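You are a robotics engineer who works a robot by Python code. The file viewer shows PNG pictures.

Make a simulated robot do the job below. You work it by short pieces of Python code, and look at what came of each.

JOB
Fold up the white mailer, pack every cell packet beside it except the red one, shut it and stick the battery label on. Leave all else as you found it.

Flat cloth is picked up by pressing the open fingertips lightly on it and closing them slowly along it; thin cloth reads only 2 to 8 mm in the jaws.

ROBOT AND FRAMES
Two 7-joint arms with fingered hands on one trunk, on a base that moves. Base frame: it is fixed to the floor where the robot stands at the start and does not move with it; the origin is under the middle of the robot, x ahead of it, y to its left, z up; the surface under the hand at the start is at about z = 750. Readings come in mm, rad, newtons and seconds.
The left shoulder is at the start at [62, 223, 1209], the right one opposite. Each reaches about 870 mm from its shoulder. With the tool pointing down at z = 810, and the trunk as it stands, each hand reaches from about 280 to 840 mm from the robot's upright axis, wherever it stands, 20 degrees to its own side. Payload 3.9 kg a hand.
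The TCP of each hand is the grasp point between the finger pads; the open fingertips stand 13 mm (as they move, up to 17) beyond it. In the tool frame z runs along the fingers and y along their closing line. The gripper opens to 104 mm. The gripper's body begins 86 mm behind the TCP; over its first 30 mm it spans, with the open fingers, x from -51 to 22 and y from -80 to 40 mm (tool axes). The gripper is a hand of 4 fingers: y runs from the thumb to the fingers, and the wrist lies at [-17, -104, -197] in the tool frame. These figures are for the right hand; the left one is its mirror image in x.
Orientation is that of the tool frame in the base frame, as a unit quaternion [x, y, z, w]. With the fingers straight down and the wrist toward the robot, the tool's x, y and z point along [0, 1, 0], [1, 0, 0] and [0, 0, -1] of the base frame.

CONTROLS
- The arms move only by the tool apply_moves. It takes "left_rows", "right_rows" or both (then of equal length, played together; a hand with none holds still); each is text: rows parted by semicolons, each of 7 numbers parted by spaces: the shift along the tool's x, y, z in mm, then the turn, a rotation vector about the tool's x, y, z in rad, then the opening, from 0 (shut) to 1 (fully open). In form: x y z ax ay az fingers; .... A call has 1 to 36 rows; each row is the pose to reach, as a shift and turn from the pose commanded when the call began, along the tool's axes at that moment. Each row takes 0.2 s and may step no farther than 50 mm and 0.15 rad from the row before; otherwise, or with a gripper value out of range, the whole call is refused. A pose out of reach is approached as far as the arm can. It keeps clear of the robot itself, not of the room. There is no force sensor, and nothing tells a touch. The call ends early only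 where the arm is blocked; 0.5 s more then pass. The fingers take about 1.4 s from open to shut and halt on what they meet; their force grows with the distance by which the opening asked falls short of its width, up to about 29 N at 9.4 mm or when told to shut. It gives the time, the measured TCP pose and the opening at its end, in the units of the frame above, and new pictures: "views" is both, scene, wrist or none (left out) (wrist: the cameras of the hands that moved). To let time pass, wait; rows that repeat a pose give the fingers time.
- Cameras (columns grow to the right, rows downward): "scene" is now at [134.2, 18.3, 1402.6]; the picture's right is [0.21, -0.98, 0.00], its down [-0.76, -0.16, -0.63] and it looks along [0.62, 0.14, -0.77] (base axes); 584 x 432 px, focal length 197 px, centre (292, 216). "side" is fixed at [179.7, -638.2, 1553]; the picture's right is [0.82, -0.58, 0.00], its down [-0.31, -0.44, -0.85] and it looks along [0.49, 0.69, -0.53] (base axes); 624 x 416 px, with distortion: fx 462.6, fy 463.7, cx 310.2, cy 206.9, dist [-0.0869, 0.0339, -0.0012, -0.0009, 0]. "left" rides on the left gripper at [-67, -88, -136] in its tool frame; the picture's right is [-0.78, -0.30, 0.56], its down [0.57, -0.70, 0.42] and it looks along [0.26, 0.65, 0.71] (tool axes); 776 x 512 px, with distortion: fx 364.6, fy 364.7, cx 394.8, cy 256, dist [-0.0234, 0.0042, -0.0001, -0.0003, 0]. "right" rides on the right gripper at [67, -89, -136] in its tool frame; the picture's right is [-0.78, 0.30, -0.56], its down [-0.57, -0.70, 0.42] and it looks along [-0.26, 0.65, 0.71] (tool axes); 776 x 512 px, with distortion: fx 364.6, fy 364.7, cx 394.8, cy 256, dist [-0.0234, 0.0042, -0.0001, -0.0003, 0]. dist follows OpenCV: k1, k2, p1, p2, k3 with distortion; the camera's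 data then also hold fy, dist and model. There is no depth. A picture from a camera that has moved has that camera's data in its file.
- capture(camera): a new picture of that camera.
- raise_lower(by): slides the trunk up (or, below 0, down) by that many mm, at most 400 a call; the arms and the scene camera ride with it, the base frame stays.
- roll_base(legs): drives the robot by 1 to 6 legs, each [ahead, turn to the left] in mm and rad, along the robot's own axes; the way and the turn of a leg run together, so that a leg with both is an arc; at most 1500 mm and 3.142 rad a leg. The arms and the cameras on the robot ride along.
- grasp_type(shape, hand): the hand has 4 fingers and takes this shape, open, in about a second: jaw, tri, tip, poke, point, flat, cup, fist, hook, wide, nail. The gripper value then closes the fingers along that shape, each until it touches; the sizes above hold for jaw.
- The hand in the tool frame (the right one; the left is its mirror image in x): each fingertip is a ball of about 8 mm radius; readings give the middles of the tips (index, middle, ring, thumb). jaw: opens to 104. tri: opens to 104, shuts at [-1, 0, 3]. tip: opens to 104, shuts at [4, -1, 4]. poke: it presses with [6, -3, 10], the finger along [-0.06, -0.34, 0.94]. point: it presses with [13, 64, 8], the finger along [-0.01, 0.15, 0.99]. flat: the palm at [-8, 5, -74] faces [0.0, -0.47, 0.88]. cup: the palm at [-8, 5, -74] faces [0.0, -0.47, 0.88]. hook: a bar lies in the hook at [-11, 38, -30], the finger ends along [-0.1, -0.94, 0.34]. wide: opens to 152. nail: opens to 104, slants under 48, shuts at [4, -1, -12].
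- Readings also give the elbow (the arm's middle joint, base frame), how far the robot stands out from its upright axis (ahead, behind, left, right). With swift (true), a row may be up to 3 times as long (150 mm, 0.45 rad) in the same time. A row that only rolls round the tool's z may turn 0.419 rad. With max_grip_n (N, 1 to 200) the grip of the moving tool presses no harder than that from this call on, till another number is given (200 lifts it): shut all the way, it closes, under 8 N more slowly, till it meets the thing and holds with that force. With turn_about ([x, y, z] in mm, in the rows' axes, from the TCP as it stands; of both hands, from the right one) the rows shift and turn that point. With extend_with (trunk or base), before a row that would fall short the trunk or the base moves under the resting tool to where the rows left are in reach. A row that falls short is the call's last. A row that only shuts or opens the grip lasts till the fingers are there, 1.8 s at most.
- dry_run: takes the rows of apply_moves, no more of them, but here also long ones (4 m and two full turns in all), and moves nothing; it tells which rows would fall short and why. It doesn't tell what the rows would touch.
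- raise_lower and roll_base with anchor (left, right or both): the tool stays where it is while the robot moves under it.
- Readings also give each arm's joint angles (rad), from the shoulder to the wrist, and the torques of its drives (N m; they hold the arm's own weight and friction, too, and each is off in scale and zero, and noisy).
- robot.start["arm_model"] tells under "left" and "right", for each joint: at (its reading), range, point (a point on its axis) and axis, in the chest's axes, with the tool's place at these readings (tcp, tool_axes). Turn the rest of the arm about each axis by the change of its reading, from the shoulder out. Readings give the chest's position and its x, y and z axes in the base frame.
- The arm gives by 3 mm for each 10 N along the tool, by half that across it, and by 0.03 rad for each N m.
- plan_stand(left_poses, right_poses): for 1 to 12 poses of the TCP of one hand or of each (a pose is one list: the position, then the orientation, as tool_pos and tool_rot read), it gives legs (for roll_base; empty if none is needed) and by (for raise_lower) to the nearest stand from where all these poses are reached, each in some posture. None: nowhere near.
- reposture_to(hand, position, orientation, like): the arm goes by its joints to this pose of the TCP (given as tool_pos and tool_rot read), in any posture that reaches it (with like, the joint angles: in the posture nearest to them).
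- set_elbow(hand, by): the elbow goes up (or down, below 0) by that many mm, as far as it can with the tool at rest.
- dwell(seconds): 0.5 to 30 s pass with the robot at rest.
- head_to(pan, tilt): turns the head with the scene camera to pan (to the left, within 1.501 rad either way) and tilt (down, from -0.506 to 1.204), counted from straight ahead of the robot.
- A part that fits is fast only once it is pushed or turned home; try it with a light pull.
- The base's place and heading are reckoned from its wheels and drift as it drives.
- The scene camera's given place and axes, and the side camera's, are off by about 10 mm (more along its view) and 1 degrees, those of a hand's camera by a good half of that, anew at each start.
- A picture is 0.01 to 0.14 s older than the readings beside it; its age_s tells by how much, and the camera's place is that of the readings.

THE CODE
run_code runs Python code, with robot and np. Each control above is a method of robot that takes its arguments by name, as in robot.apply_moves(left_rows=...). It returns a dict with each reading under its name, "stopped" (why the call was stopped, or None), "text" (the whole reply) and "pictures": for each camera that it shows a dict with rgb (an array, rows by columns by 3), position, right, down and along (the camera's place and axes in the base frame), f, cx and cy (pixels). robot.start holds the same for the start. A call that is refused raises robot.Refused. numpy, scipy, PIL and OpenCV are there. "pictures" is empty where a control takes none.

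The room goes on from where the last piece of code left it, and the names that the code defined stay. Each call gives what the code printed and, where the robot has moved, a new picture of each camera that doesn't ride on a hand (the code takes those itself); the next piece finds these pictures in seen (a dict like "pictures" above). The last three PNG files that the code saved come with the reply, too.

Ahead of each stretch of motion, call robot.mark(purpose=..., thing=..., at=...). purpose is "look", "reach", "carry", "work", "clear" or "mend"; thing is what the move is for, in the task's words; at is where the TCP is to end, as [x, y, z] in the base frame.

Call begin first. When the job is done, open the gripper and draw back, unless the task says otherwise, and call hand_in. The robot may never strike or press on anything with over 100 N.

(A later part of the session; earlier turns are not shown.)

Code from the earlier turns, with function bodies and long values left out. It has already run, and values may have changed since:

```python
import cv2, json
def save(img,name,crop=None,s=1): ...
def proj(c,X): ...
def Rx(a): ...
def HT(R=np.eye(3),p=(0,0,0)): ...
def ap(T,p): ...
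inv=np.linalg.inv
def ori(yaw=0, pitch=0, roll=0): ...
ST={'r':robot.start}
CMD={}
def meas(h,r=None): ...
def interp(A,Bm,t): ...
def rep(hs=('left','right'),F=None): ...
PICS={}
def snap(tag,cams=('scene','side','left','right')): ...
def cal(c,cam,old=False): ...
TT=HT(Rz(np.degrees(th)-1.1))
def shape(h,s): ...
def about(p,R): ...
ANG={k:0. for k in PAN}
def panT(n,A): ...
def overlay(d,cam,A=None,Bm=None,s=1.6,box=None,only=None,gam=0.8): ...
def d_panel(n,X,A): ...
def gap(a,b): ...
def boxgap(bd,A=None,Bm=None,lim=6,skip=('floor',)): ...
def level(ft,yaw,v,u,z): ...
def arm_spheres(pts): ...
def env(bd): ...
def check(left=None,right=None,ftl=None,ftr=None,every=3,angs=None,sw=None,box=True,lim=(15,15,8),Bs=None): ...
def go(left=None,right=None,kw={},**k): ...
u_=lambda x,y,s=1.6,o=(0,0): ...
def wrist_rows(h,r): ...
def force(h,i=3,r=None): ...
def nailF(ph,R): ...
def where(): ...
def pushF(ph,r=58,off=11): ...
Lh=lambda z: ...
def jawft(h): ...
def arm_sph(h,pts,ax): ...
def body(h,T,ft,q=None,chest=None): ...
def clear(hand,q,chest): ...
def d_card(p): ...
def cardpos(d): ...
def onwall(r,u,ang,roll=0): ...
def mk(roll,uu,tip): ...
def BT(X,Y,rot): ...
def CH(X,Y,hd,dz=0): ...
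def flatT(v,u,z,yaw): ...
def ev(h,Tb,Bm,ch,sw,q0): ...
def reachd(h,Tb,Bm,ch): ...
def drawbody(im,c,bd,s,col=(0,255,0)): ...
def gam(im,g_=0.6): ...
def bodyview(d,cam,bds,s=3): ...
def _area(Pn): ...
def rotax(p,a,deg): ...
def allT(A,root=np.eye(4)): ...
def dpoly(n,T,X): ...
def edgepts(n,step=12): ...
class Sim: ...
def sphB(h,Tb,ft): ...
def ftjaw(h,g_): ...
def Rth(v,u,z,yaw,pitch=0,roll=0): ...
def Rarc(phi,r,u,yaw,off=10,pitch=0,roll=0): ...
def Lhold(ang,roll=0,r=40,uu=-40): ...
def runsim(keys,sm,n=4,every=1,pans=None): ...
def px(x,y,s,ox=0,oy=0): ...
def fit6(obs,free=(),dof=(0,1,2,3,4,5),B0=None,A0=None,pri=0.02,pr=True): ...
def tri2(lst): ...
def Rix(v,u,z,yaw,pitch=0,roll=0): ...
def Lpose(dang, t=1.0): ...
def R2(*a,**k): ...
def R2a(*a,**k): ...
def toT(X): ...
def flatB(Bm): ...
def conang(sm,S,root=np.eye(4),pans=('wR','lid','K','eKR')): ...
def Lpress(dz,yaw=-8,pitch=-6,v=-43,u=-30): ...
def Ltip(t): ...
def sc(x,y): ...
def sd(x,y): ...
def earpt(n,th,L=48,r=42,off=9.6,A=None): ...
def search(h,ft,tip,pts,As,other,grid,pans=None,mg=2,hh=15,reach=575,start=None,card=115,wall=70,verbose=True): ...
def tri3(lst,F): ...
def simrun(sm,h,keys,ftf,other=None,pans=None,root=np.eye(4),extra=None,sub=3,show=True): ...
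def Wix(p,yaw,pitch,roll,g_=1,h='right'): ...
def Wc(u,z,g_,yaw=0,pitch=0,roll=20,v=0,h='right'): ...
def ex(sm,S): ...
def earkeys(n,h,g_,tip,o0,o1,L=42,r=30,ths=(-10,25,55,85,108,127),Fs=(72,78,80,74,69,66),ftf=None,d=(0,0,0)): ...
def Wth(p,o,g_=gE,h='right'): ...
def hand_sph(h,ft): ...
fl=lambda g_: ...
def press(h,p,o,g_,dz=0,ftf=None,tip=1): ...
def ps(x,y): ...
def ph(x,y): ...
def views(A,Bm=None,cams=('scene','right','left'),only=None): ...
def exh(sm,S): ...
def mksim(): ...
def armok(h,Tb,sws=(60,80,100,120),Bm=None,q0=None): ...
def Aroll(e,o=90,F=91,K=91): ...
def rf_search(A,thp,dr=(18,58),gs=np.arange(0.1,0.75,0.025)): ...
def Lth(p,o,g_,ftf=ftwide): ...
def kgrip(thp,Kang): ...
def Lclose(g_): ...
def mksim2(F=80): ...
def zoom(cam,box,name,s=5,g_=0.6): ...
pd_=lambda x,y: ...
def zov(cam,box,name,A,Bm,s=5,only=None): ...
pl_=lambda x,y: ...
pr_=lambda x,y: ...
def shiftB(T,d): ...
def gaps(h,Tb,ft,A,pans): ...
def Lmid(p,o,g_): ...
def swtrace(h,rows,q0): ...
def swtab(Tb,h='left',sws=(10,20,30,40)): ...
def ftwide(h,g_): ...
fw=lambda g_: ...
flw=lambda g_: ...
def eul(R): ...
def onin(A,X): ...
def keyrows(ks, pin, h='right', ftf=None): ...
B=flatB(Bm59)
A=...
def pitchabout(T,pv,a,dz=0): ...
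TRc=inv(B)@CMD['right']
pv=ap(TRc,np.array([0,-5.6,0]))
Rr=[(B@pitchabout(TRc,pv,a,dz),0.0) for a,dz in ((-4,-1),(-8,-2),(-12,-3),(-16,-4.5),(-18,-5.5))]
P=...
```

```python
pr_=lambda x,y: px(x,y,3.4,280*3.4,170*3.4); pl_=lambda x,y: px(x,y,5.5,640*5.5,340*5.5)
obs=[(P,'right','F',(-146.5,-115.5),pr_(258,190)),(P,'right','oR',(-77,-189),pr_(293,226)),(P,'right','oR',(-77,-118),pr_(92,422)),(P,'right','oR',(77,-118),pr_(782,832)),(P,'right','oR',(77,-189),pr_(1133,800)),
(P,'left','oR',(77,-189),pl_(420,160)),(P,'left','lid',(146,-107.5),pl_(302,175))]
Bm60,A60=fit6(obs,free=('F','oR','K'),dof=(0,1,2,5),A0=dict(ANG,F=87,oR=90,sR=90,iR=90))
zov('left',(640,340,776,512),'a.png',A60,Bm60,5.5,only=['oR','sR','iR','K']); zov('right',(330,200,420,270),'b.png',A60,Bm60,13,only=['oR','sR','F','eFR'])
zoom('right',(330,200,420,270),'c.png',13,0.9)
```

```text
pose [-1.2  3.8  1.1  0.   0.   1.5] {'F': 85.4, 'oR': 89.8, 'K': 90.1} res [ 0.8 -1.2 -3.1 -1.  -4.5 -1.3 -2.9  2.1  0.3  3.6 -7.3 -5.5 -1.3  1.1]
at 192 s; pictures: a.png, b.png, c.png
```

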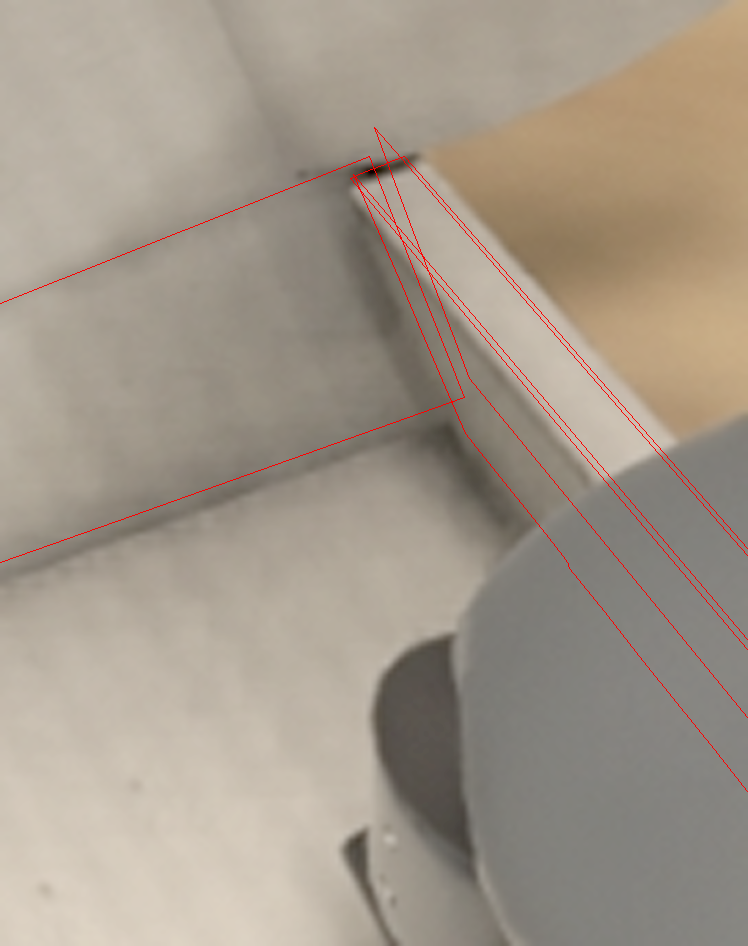

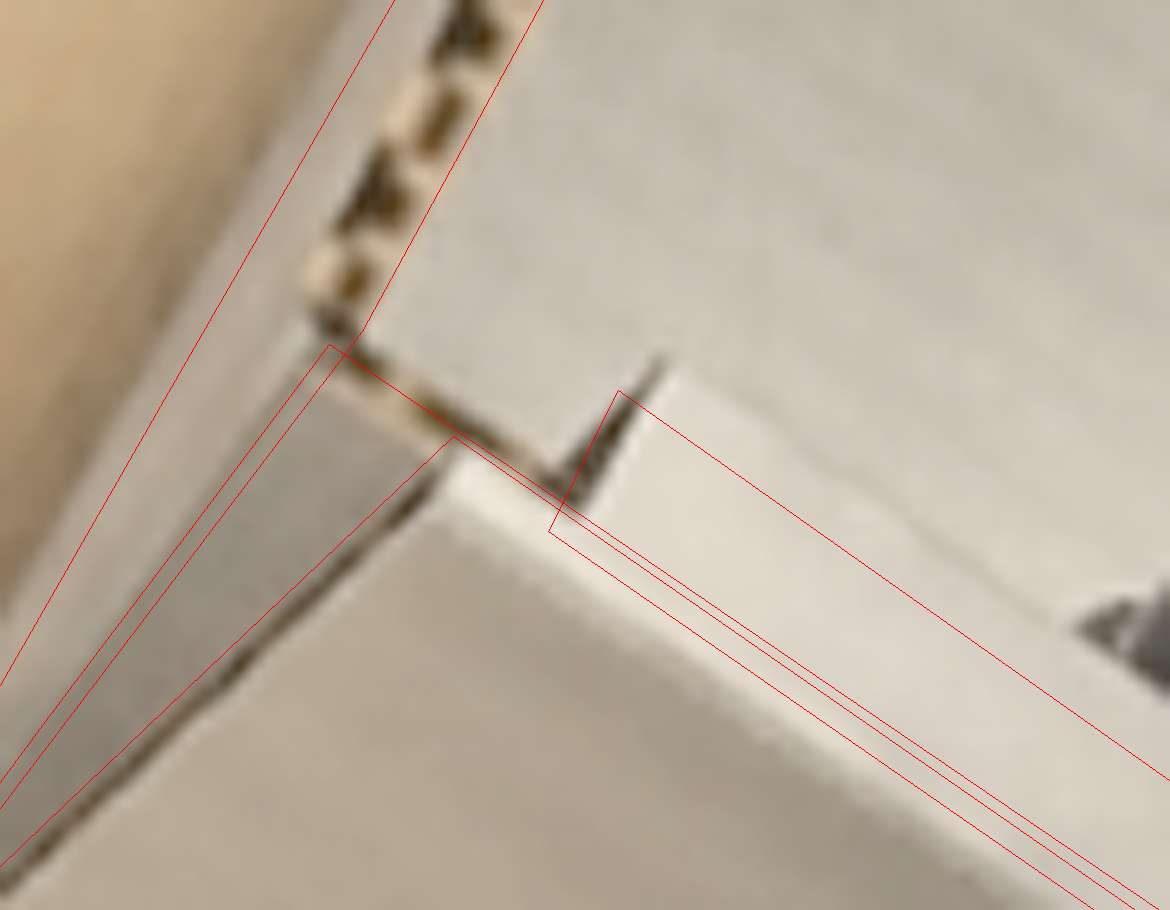

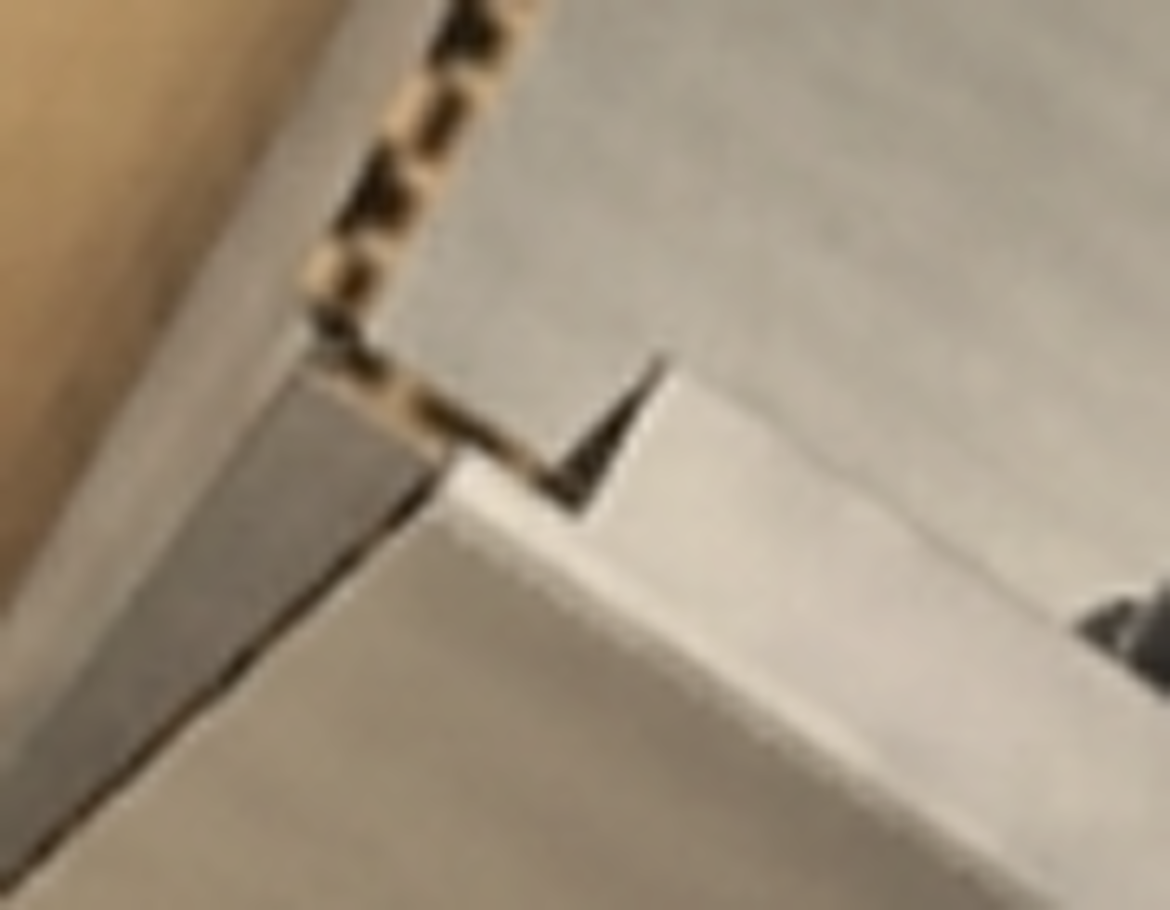

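```python
def crop_about(d,cam,X,r=22,s=14,g_=0.9):
    c=cal(d[cam],cam); uv=proj(c,np.array([X,X+B[:3,1],X+B[:3,2]])); x0,y0=(uv[0]-r).round().astype(int)
    im=gam(cv2.resize(c['rgb'][y0:y0+2*r,x0:x0+2*r],None,fx=s,fy=s,interpolation=cv2.INTER_CUBIC),g_)
    return im,((uv[1]-uv[0])*s).round(1),((uv[2]-uv[0])*s).round(1)
ims=[]
for t in ('c14','c15','c17','c18'):
    im,U,Z=crop_about(PICS[t],'right',ap(B,np.array([-73,-114,73.]))); print(t,U,Z); ims.append(im)
save(np.vstack([np.hstack(ims[:2]),np.hstack(ims[2:])]),'a.png')
```

```text
c14 [ 10.5 -23.7] [ 18.  -17.5]
c15 [ 11.5 -22.3] [ 17.5 -17.6]
c17 [  6.9 -16.4] [ 19.2 -21.7]
c18 [ 13.5 -24.5] [ 16.8 -15.5]
at 192 s; pictures: a.png
```

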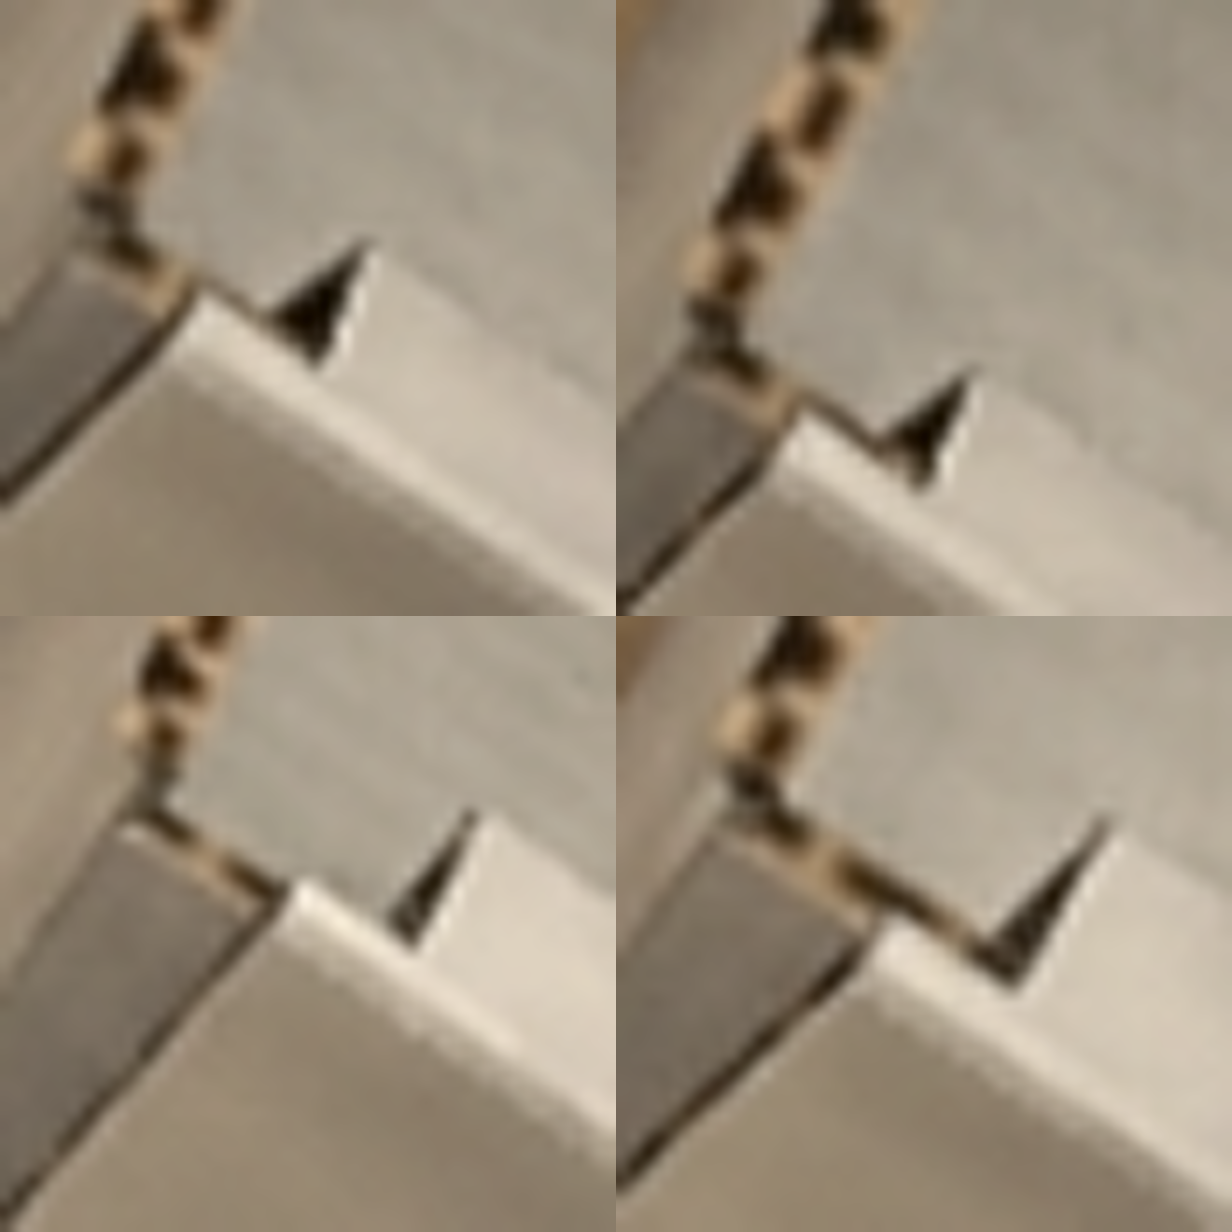

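```python
B=flatB(Bm60); ANG.update(F=85.5,oR=90,sR=82,iR=98,K=90,lid=0)
TRc=inv(B)@CMD['right']; Tm=inv(B)@meas('right')
Tq=HT(ori(90,2,0),(Tm[0,3],-115.5,42))
Rr=[(B@interp(TRc,Tq,t),g_) for t,g_ in ((0.3,0.06),(0.7,0.11),(1,0.16))]
robot.mark(purpose='clear',thing='right side wall of the mailer',at=Rr[-1][0][:3,3].round().tolist())
if go(None,Rr,ftl=fl,ftr=fw,box=False,every=0,lim=(40,30,15)):
    P=snap('c19'); zoom('left',(640,340,776,512),'c.png',5.5,0.7); zoom('right',(280,170,640,460),'b.png',3.4)
    im,U,Z=crop_about(P,'right',ap(B,np.array([-73,-114,73.]))); print(U,Z); save(im,'a.png')
```

```text
DRY 3 ['every row is in reach']
right wide w 20.5 tcp [ -28.6 -115.9   41.8] err [ 1.1 -0.4 -0.2] 0.004 sw 109 clr 194 392 q [0.454, 1.23, -1.386, 1.478, -0.801, 0.712, 1.038]
   tips [[-36.4, -98.8, 39.8], [-17.5, -97.9, 40.3], [2.0, -96.8, 43.0], [-28.9, -128.0, 40.8]]
[ 11.3 -21.8] [ 18.  -17.5]
at 193 s; pictures: scene, side, c.png, b.png, a.png
```

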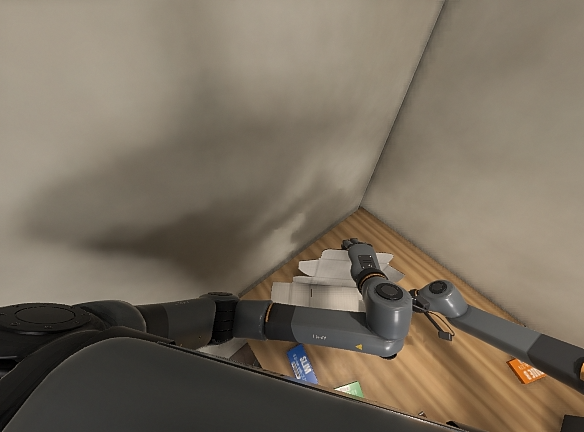

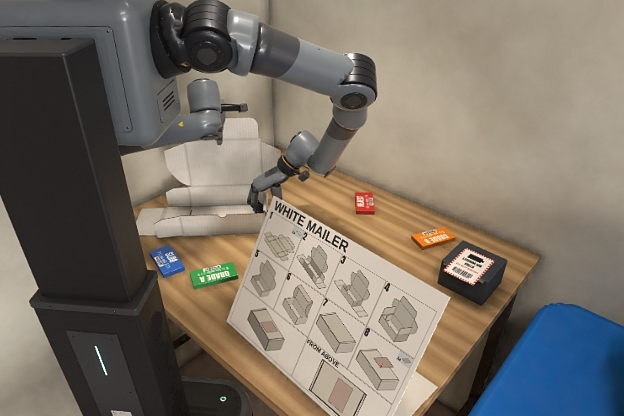

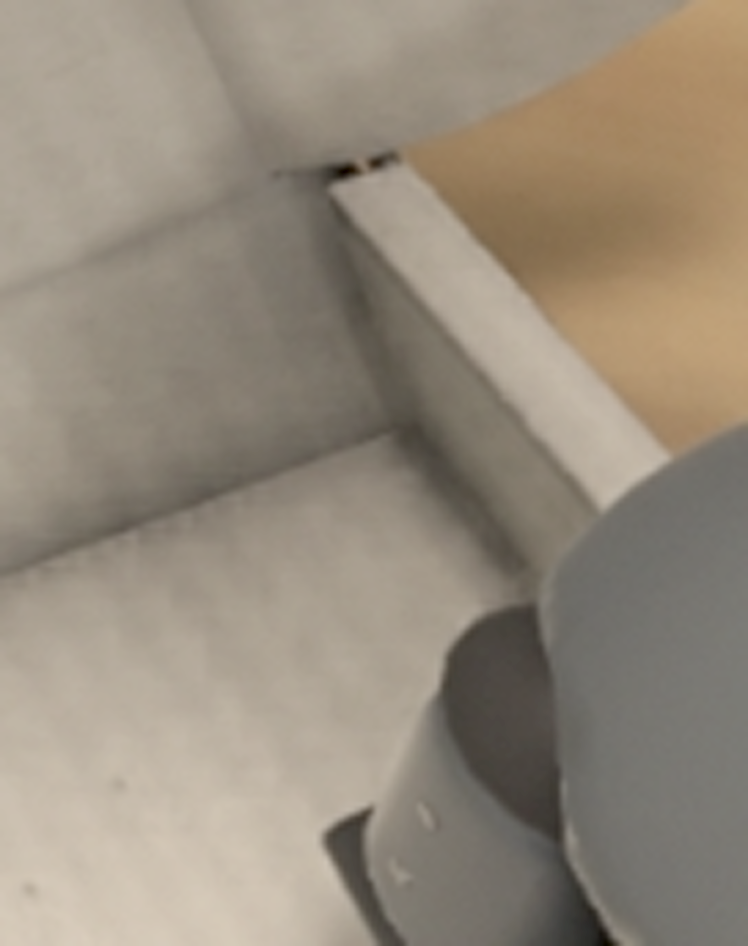

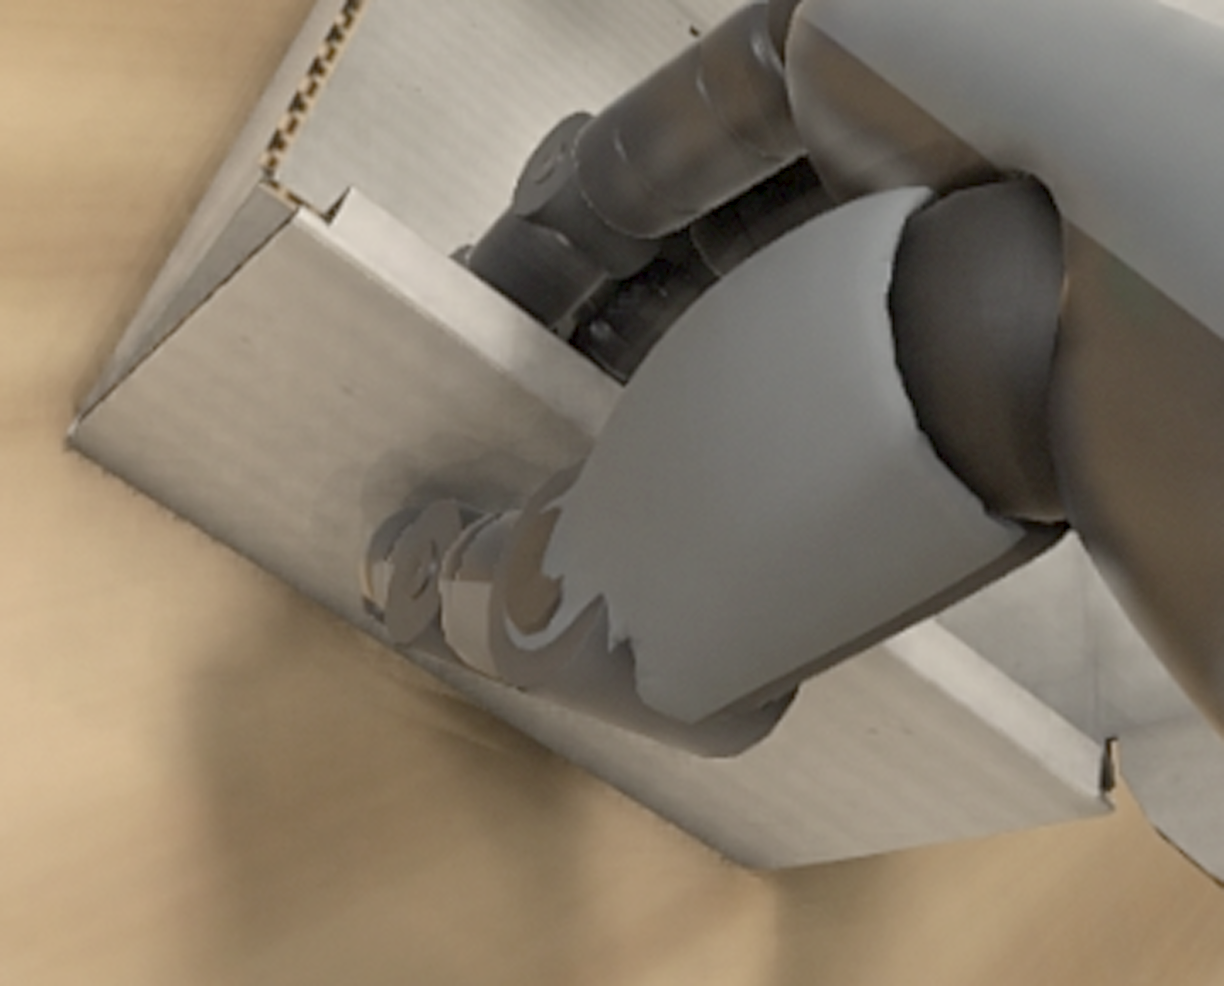

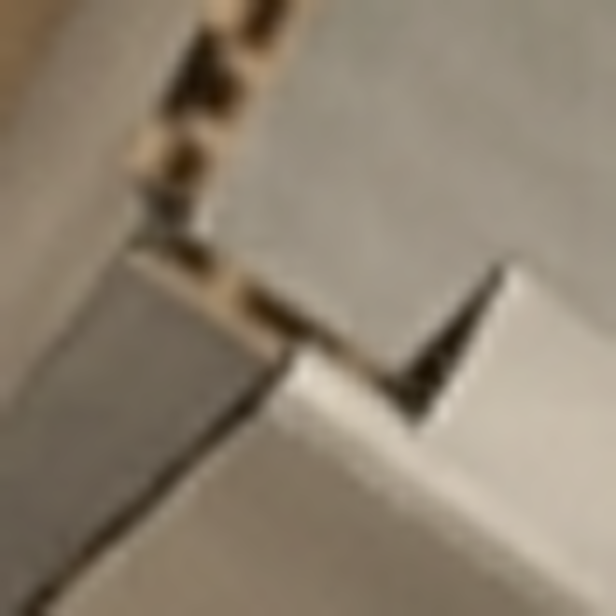

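```python
TRc=inv(B)@CMD['right']; p0=ap(TRc,fw(0.16)[1]); print(p0)
ks=[(p0,(90,2,0),0.16,0),((-15,-93,60),(90,3,1),0.2,1),((-12,-95,86),(90,5,3),0.2,2),((-9,-108,93),(90,6,4),0.2,1),((-8,-113,88),(90,6,4),0.2,1)]
Rr=keyrows(ks,1)
robot.mark(purpose='work',thing='press the top of the right side wall down',at=Rr[-1][0][:3,3].round().tolist())
if go(None,Rr,ftl=fl,ftr=fw,box=False,every=0,lim=(40,30,15)):
    P=snap('c20'); zoom('left',(640,340,776,512),'c.png',5.5,0.7); save(overlay(P,'right',ANG,B,s=1.5,only=['oR','sR','F']),'b.png')
    im,U,Z=crop_about(P,'right',ap(B,np.array([-73,-114,73.]))); print(U,Z); save(im,'a.png')
```

```text
[-18.7 -95.2  38.7]
DRY 5 ['every row is in reach']
right wide w 28.3 tcp [ -18.4 -138.8   89.9] err [ 0.5 -2.3 -0.4] 0.005 sw 110 clr 224 401 q [0.503, 1.309, -1.354, 1.478, -0.73, 0.901, 1.061]
   tips [[-27.7, -116.1, 89.0], [-7.7, -115.9, 88.0], [12.4, -115.5, 89.6], [-19.6, -162.2, 84.5]]
[ 10.1 -16. ] [ 10.  -14.5]
at 194 s; pictures: scene, side, c.png, b.png, a.png
```

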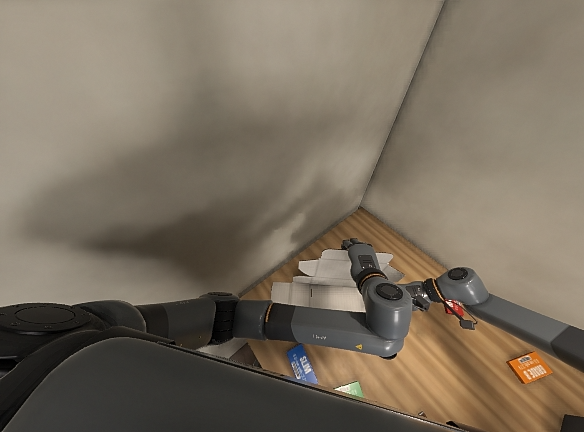

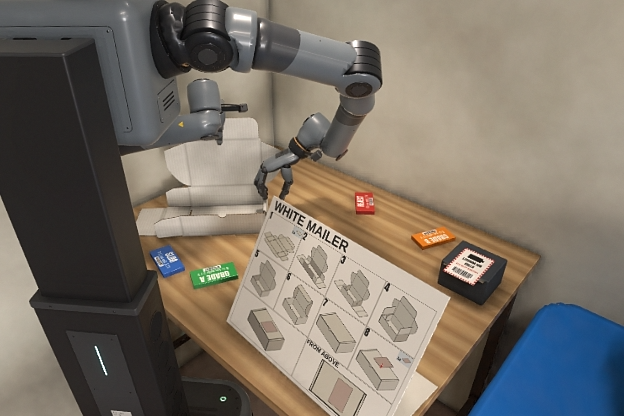

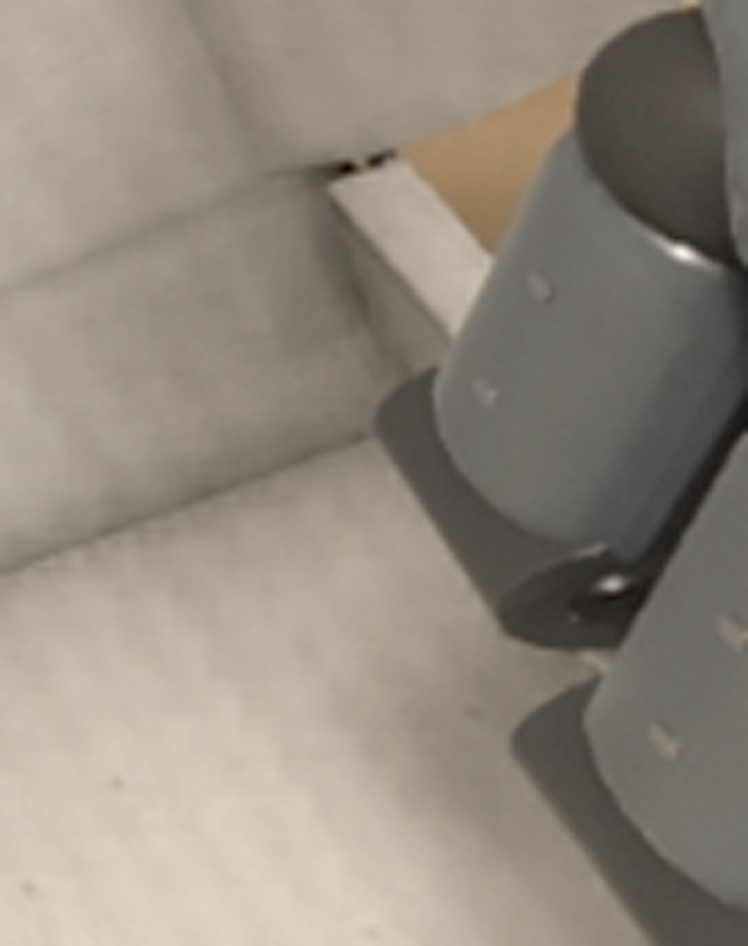

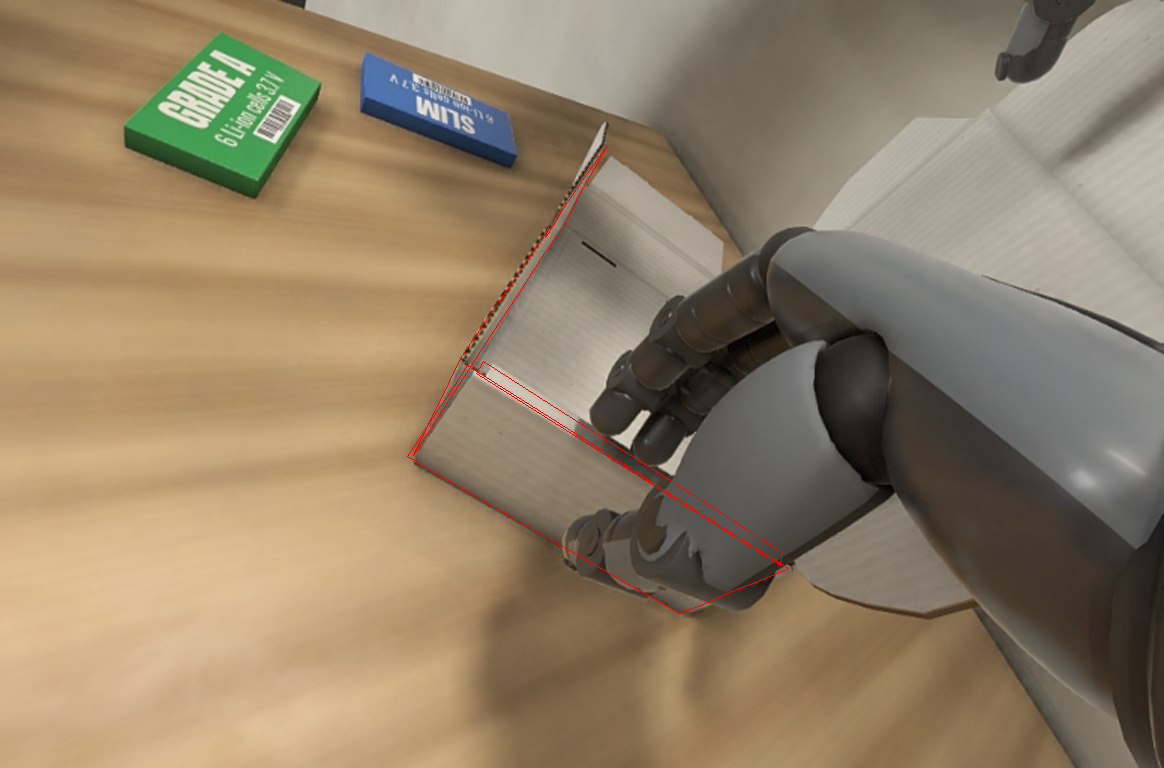

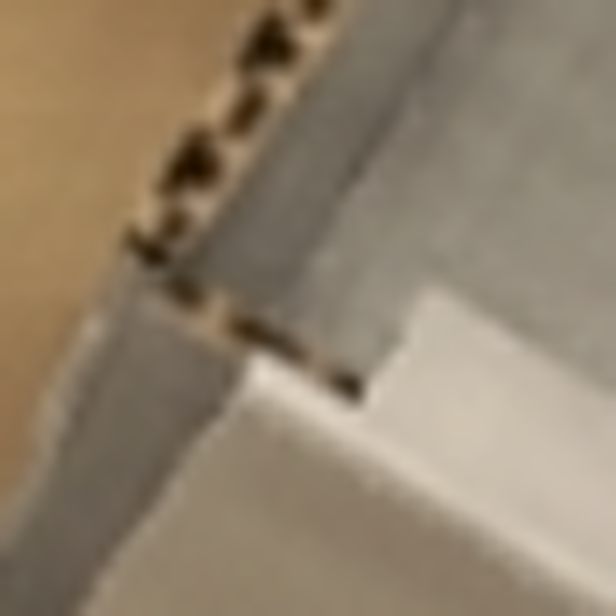

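```python
Tc=CMD['right']
Rr=[(shiftB(Tc,d),0.2) for d in [(0,1.5,-4),(0,2,-8),(0,2,-12),(0,2,-15)]]
if go(None,Rr,ftl=fl,ftr=fw,box=False,every=0,lim=(40,30,15)):
    P=snap('c21'); zoom('left',(640,340,776,512),'c.png',5.5,0.7); save(overlay(P,'right',ANG,B,s=1.5,only=['oR','sR','F']),'b.png')
    im,U,Z=crop_about(P,'right',ap(B,np.array([-73,-114,73.]))); print(U,Z); save(im,'a.png')
```

```text
DRY 4 ['every row is in reach']
right wide w 29.3 tcp [ -19.1 -132.6   82.8] err [-0.2  1.9  7.5] 0.016 sw 109 clr 214 399 q [0.49, 1.276, -1.353, 1.45, -0.721, 0.897, 1.037]
   tips [[-28.4, -110.0, 82.1], [-8.0, -113.1, 82.7], [12.0, -110.7, 83.4], [-20.2, -156.0, 77.1]]
[ 10.3 -16.5] [ 11.  -15.3]
at 195 s; pictures: scene, side, c.png, b.png, a.png
```

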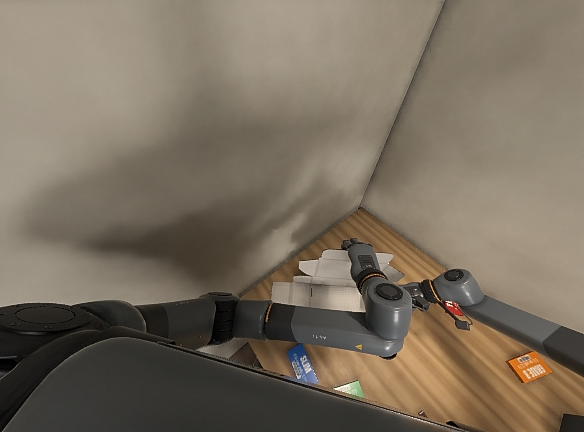

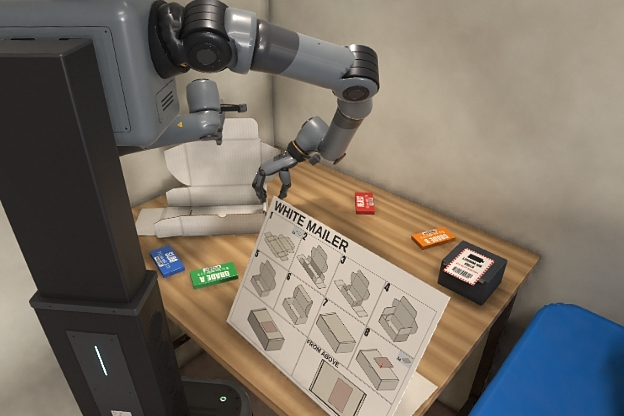

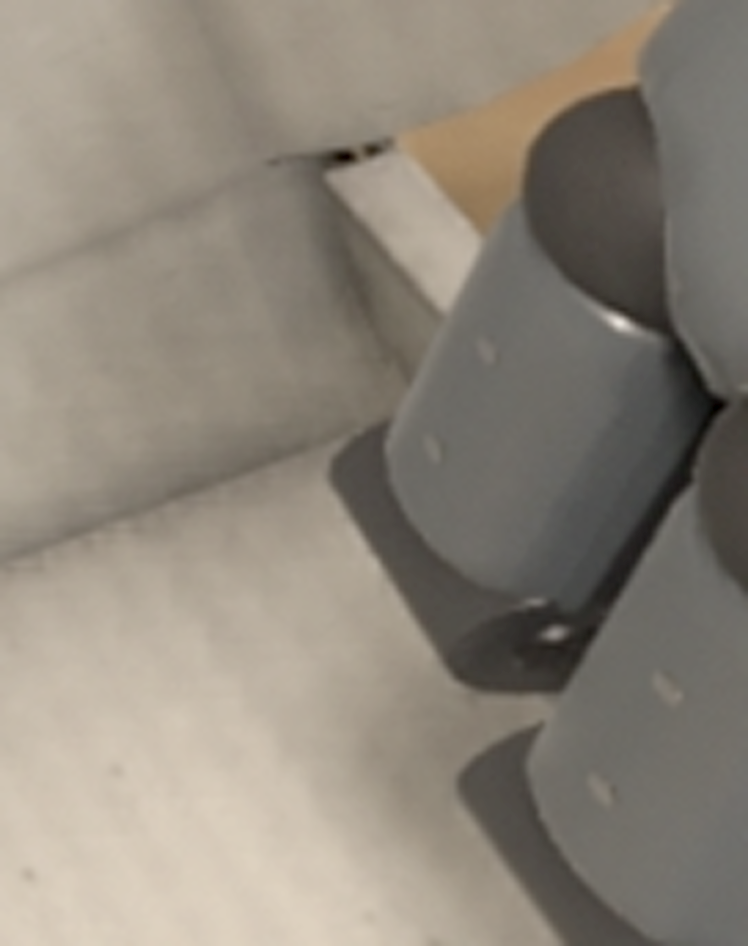

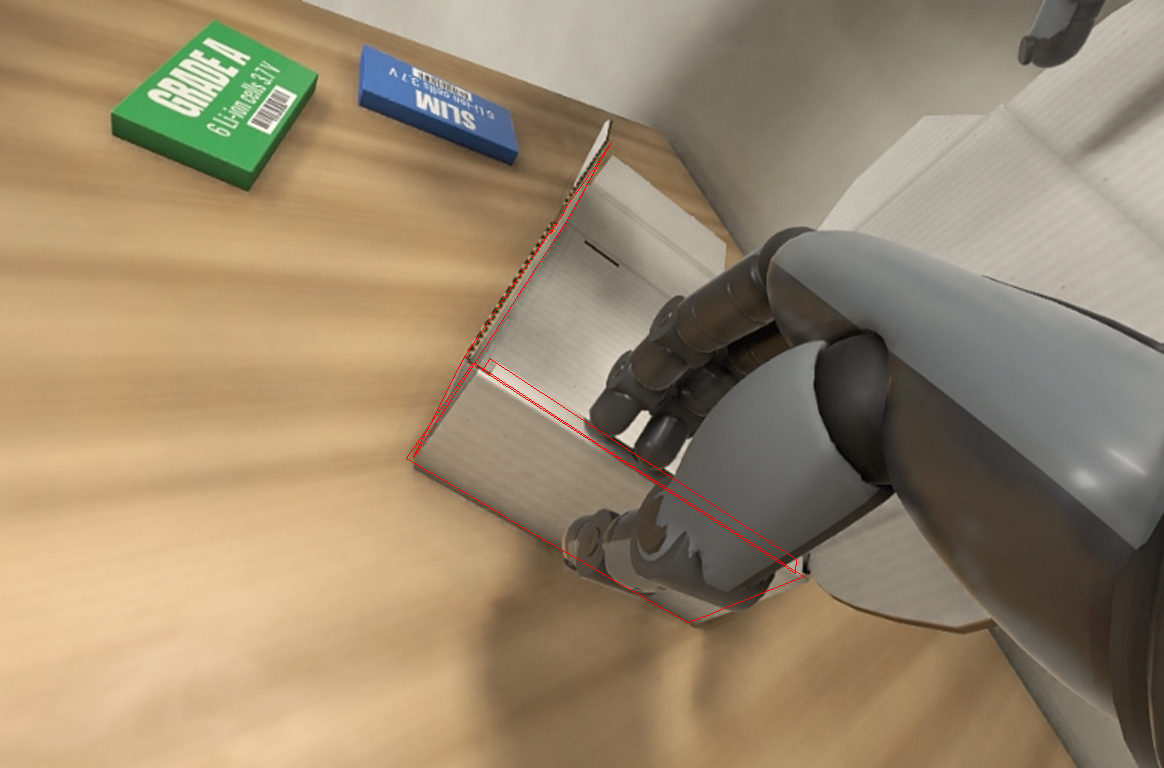

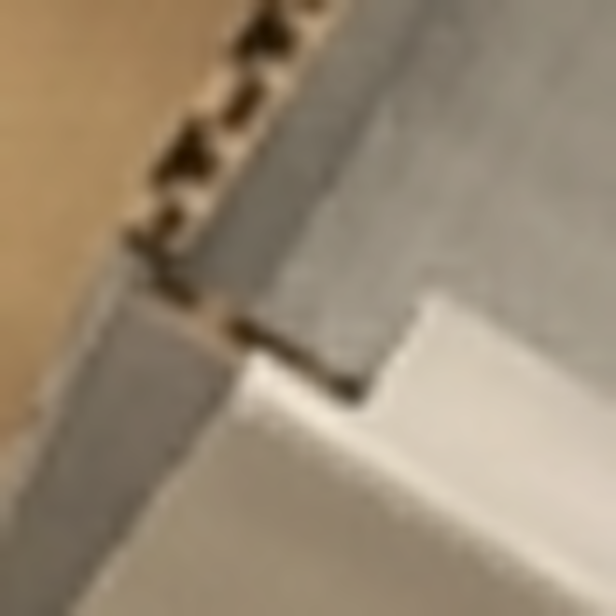

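```python
obs=[(P,'right','F',(-146.5,-115.5),ph(467,359)),(P,'right','oR',(-77,-118),ph(413,466)),(P,'right','oR',(77,-118),ph(693,624)),(P,'right','floor',(-39.5,112),ph(602,253)),(P,'right','iL',(-70,265.5),ph(614,155)),(P,'right','iL',(70,265.5),ph(726,245)),(P,'right','eFL',(-141.5,162),ph(609,121)),
(P,'scene','iL',(70,265.5),ps(124,456))]
Bm61,A61=fit6(obs,free=('F','eFL'),dof=(0,1,5),A0=ANG)
views(A61,Bm61,('scene','left'))
print(ap(inv(TT),Bm61[:3,3]),np.degrees(np.arctan2(*(inv(TT)@Bm61)[[1,0],0])))
```

```text
pose [1.9 0.8 0.  0.  0.  1. ] {'F': 83.9, 'eFL': -8.3} res [ 0.1 -0.2  0.3 -0.7  0.2 -0.8 -0.5  2.5 -2.6  3.  -1.6  1.7  0.2 -0.3 -1.3  0.1]
[698.  269.6 801. ] 46.232325833404666
at 195 s; pictures: a.png, b.png
```

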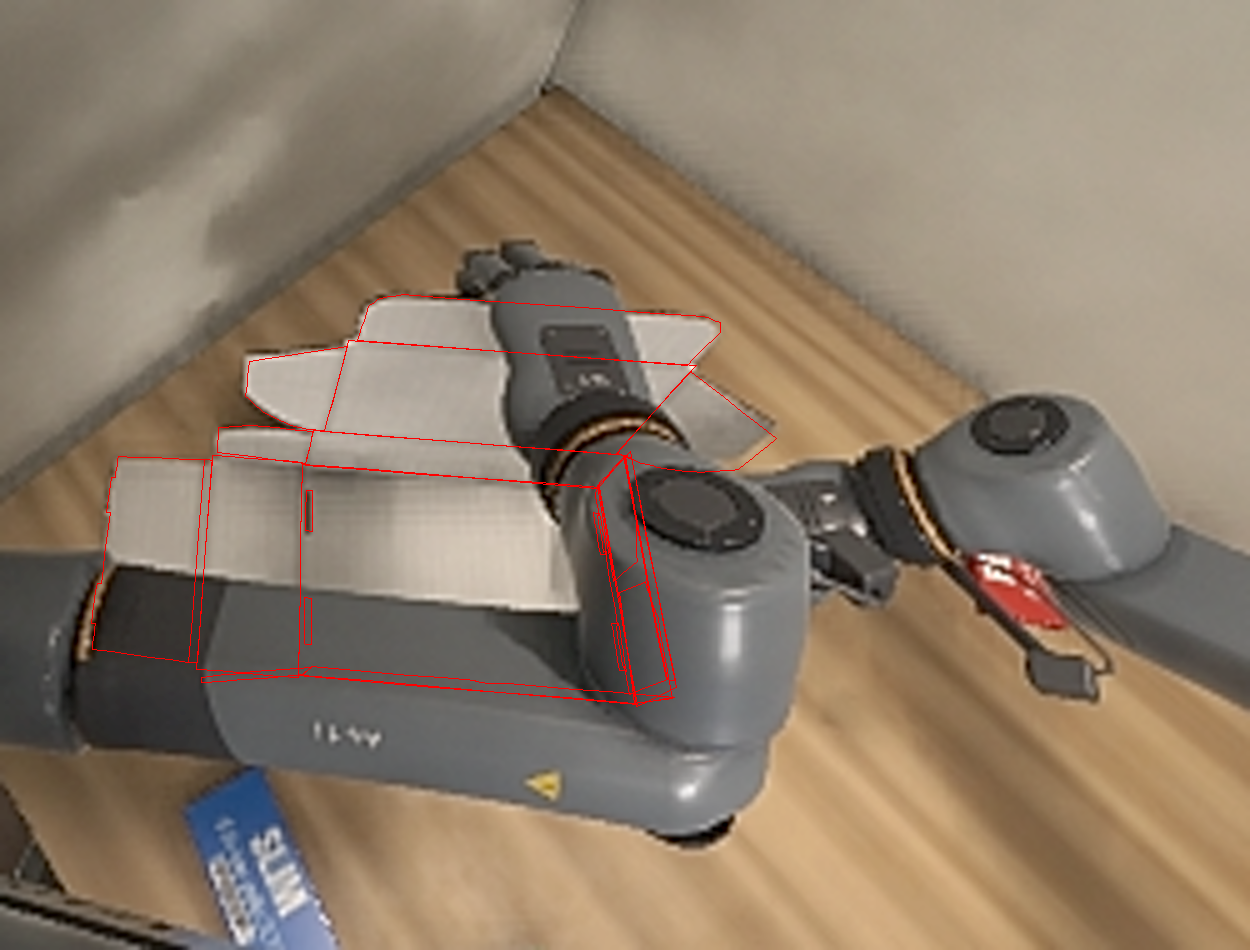

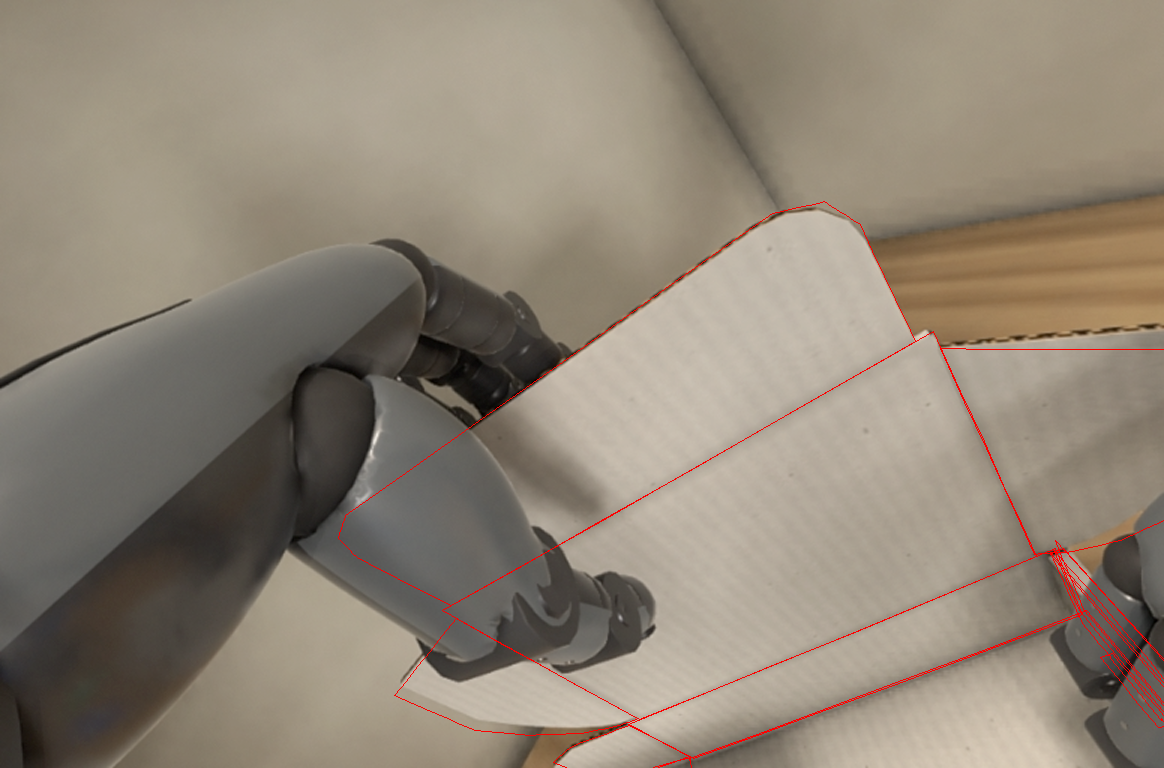

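```python
B=flatB(Bm61); ANG.update(F=84,eFL=-8)
print(ANG); print(B)
rep()
P=snap('c70')
views(ANG,B,['scene','left','right'])
import inspect
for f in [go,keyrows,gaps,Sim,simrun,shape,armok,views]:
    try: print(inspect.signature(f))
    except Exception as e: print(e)
```

```text
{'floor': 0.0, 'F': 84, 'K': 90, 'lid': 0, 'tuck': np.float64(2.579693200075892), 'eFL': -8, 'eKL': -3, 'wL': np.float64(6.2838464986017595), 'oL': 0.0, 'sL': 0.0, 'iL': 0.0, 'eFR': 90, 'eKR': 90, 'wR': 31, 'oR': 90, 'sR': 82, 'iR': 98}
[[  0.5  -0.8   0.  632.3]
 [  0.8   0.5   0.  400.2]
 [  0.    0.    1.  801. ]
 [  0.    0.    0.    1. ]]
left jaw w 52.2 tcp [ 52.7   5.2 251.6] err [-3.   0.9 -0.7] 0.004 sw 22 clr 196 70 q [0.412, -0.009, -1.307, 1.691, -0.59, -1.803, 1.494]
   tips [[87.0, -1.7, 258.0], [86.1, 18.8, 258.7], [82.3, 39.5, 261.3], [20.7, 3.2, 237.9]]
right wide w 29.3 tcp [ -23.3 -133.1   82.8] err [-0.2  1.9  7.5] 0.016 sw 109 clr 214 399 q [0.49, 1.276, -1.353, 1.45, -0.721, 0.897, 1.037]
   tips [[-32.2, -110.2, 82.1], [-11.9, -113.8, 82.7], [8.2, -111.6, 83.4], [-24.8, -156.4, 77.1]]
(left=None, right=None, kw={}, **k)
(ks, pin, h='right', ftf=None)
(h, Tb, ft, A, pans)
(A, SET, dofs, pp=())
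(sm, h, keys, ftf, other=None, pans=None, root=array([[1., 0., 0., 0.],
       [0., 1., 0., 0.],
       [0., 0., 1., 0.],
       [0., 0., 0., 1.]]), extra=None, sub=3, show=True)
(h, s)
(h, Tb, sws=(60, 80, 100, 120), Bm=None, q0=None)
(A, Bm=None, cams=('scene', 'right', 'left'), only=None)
at 195 s; pictures: a.png, b.png, c.png
```

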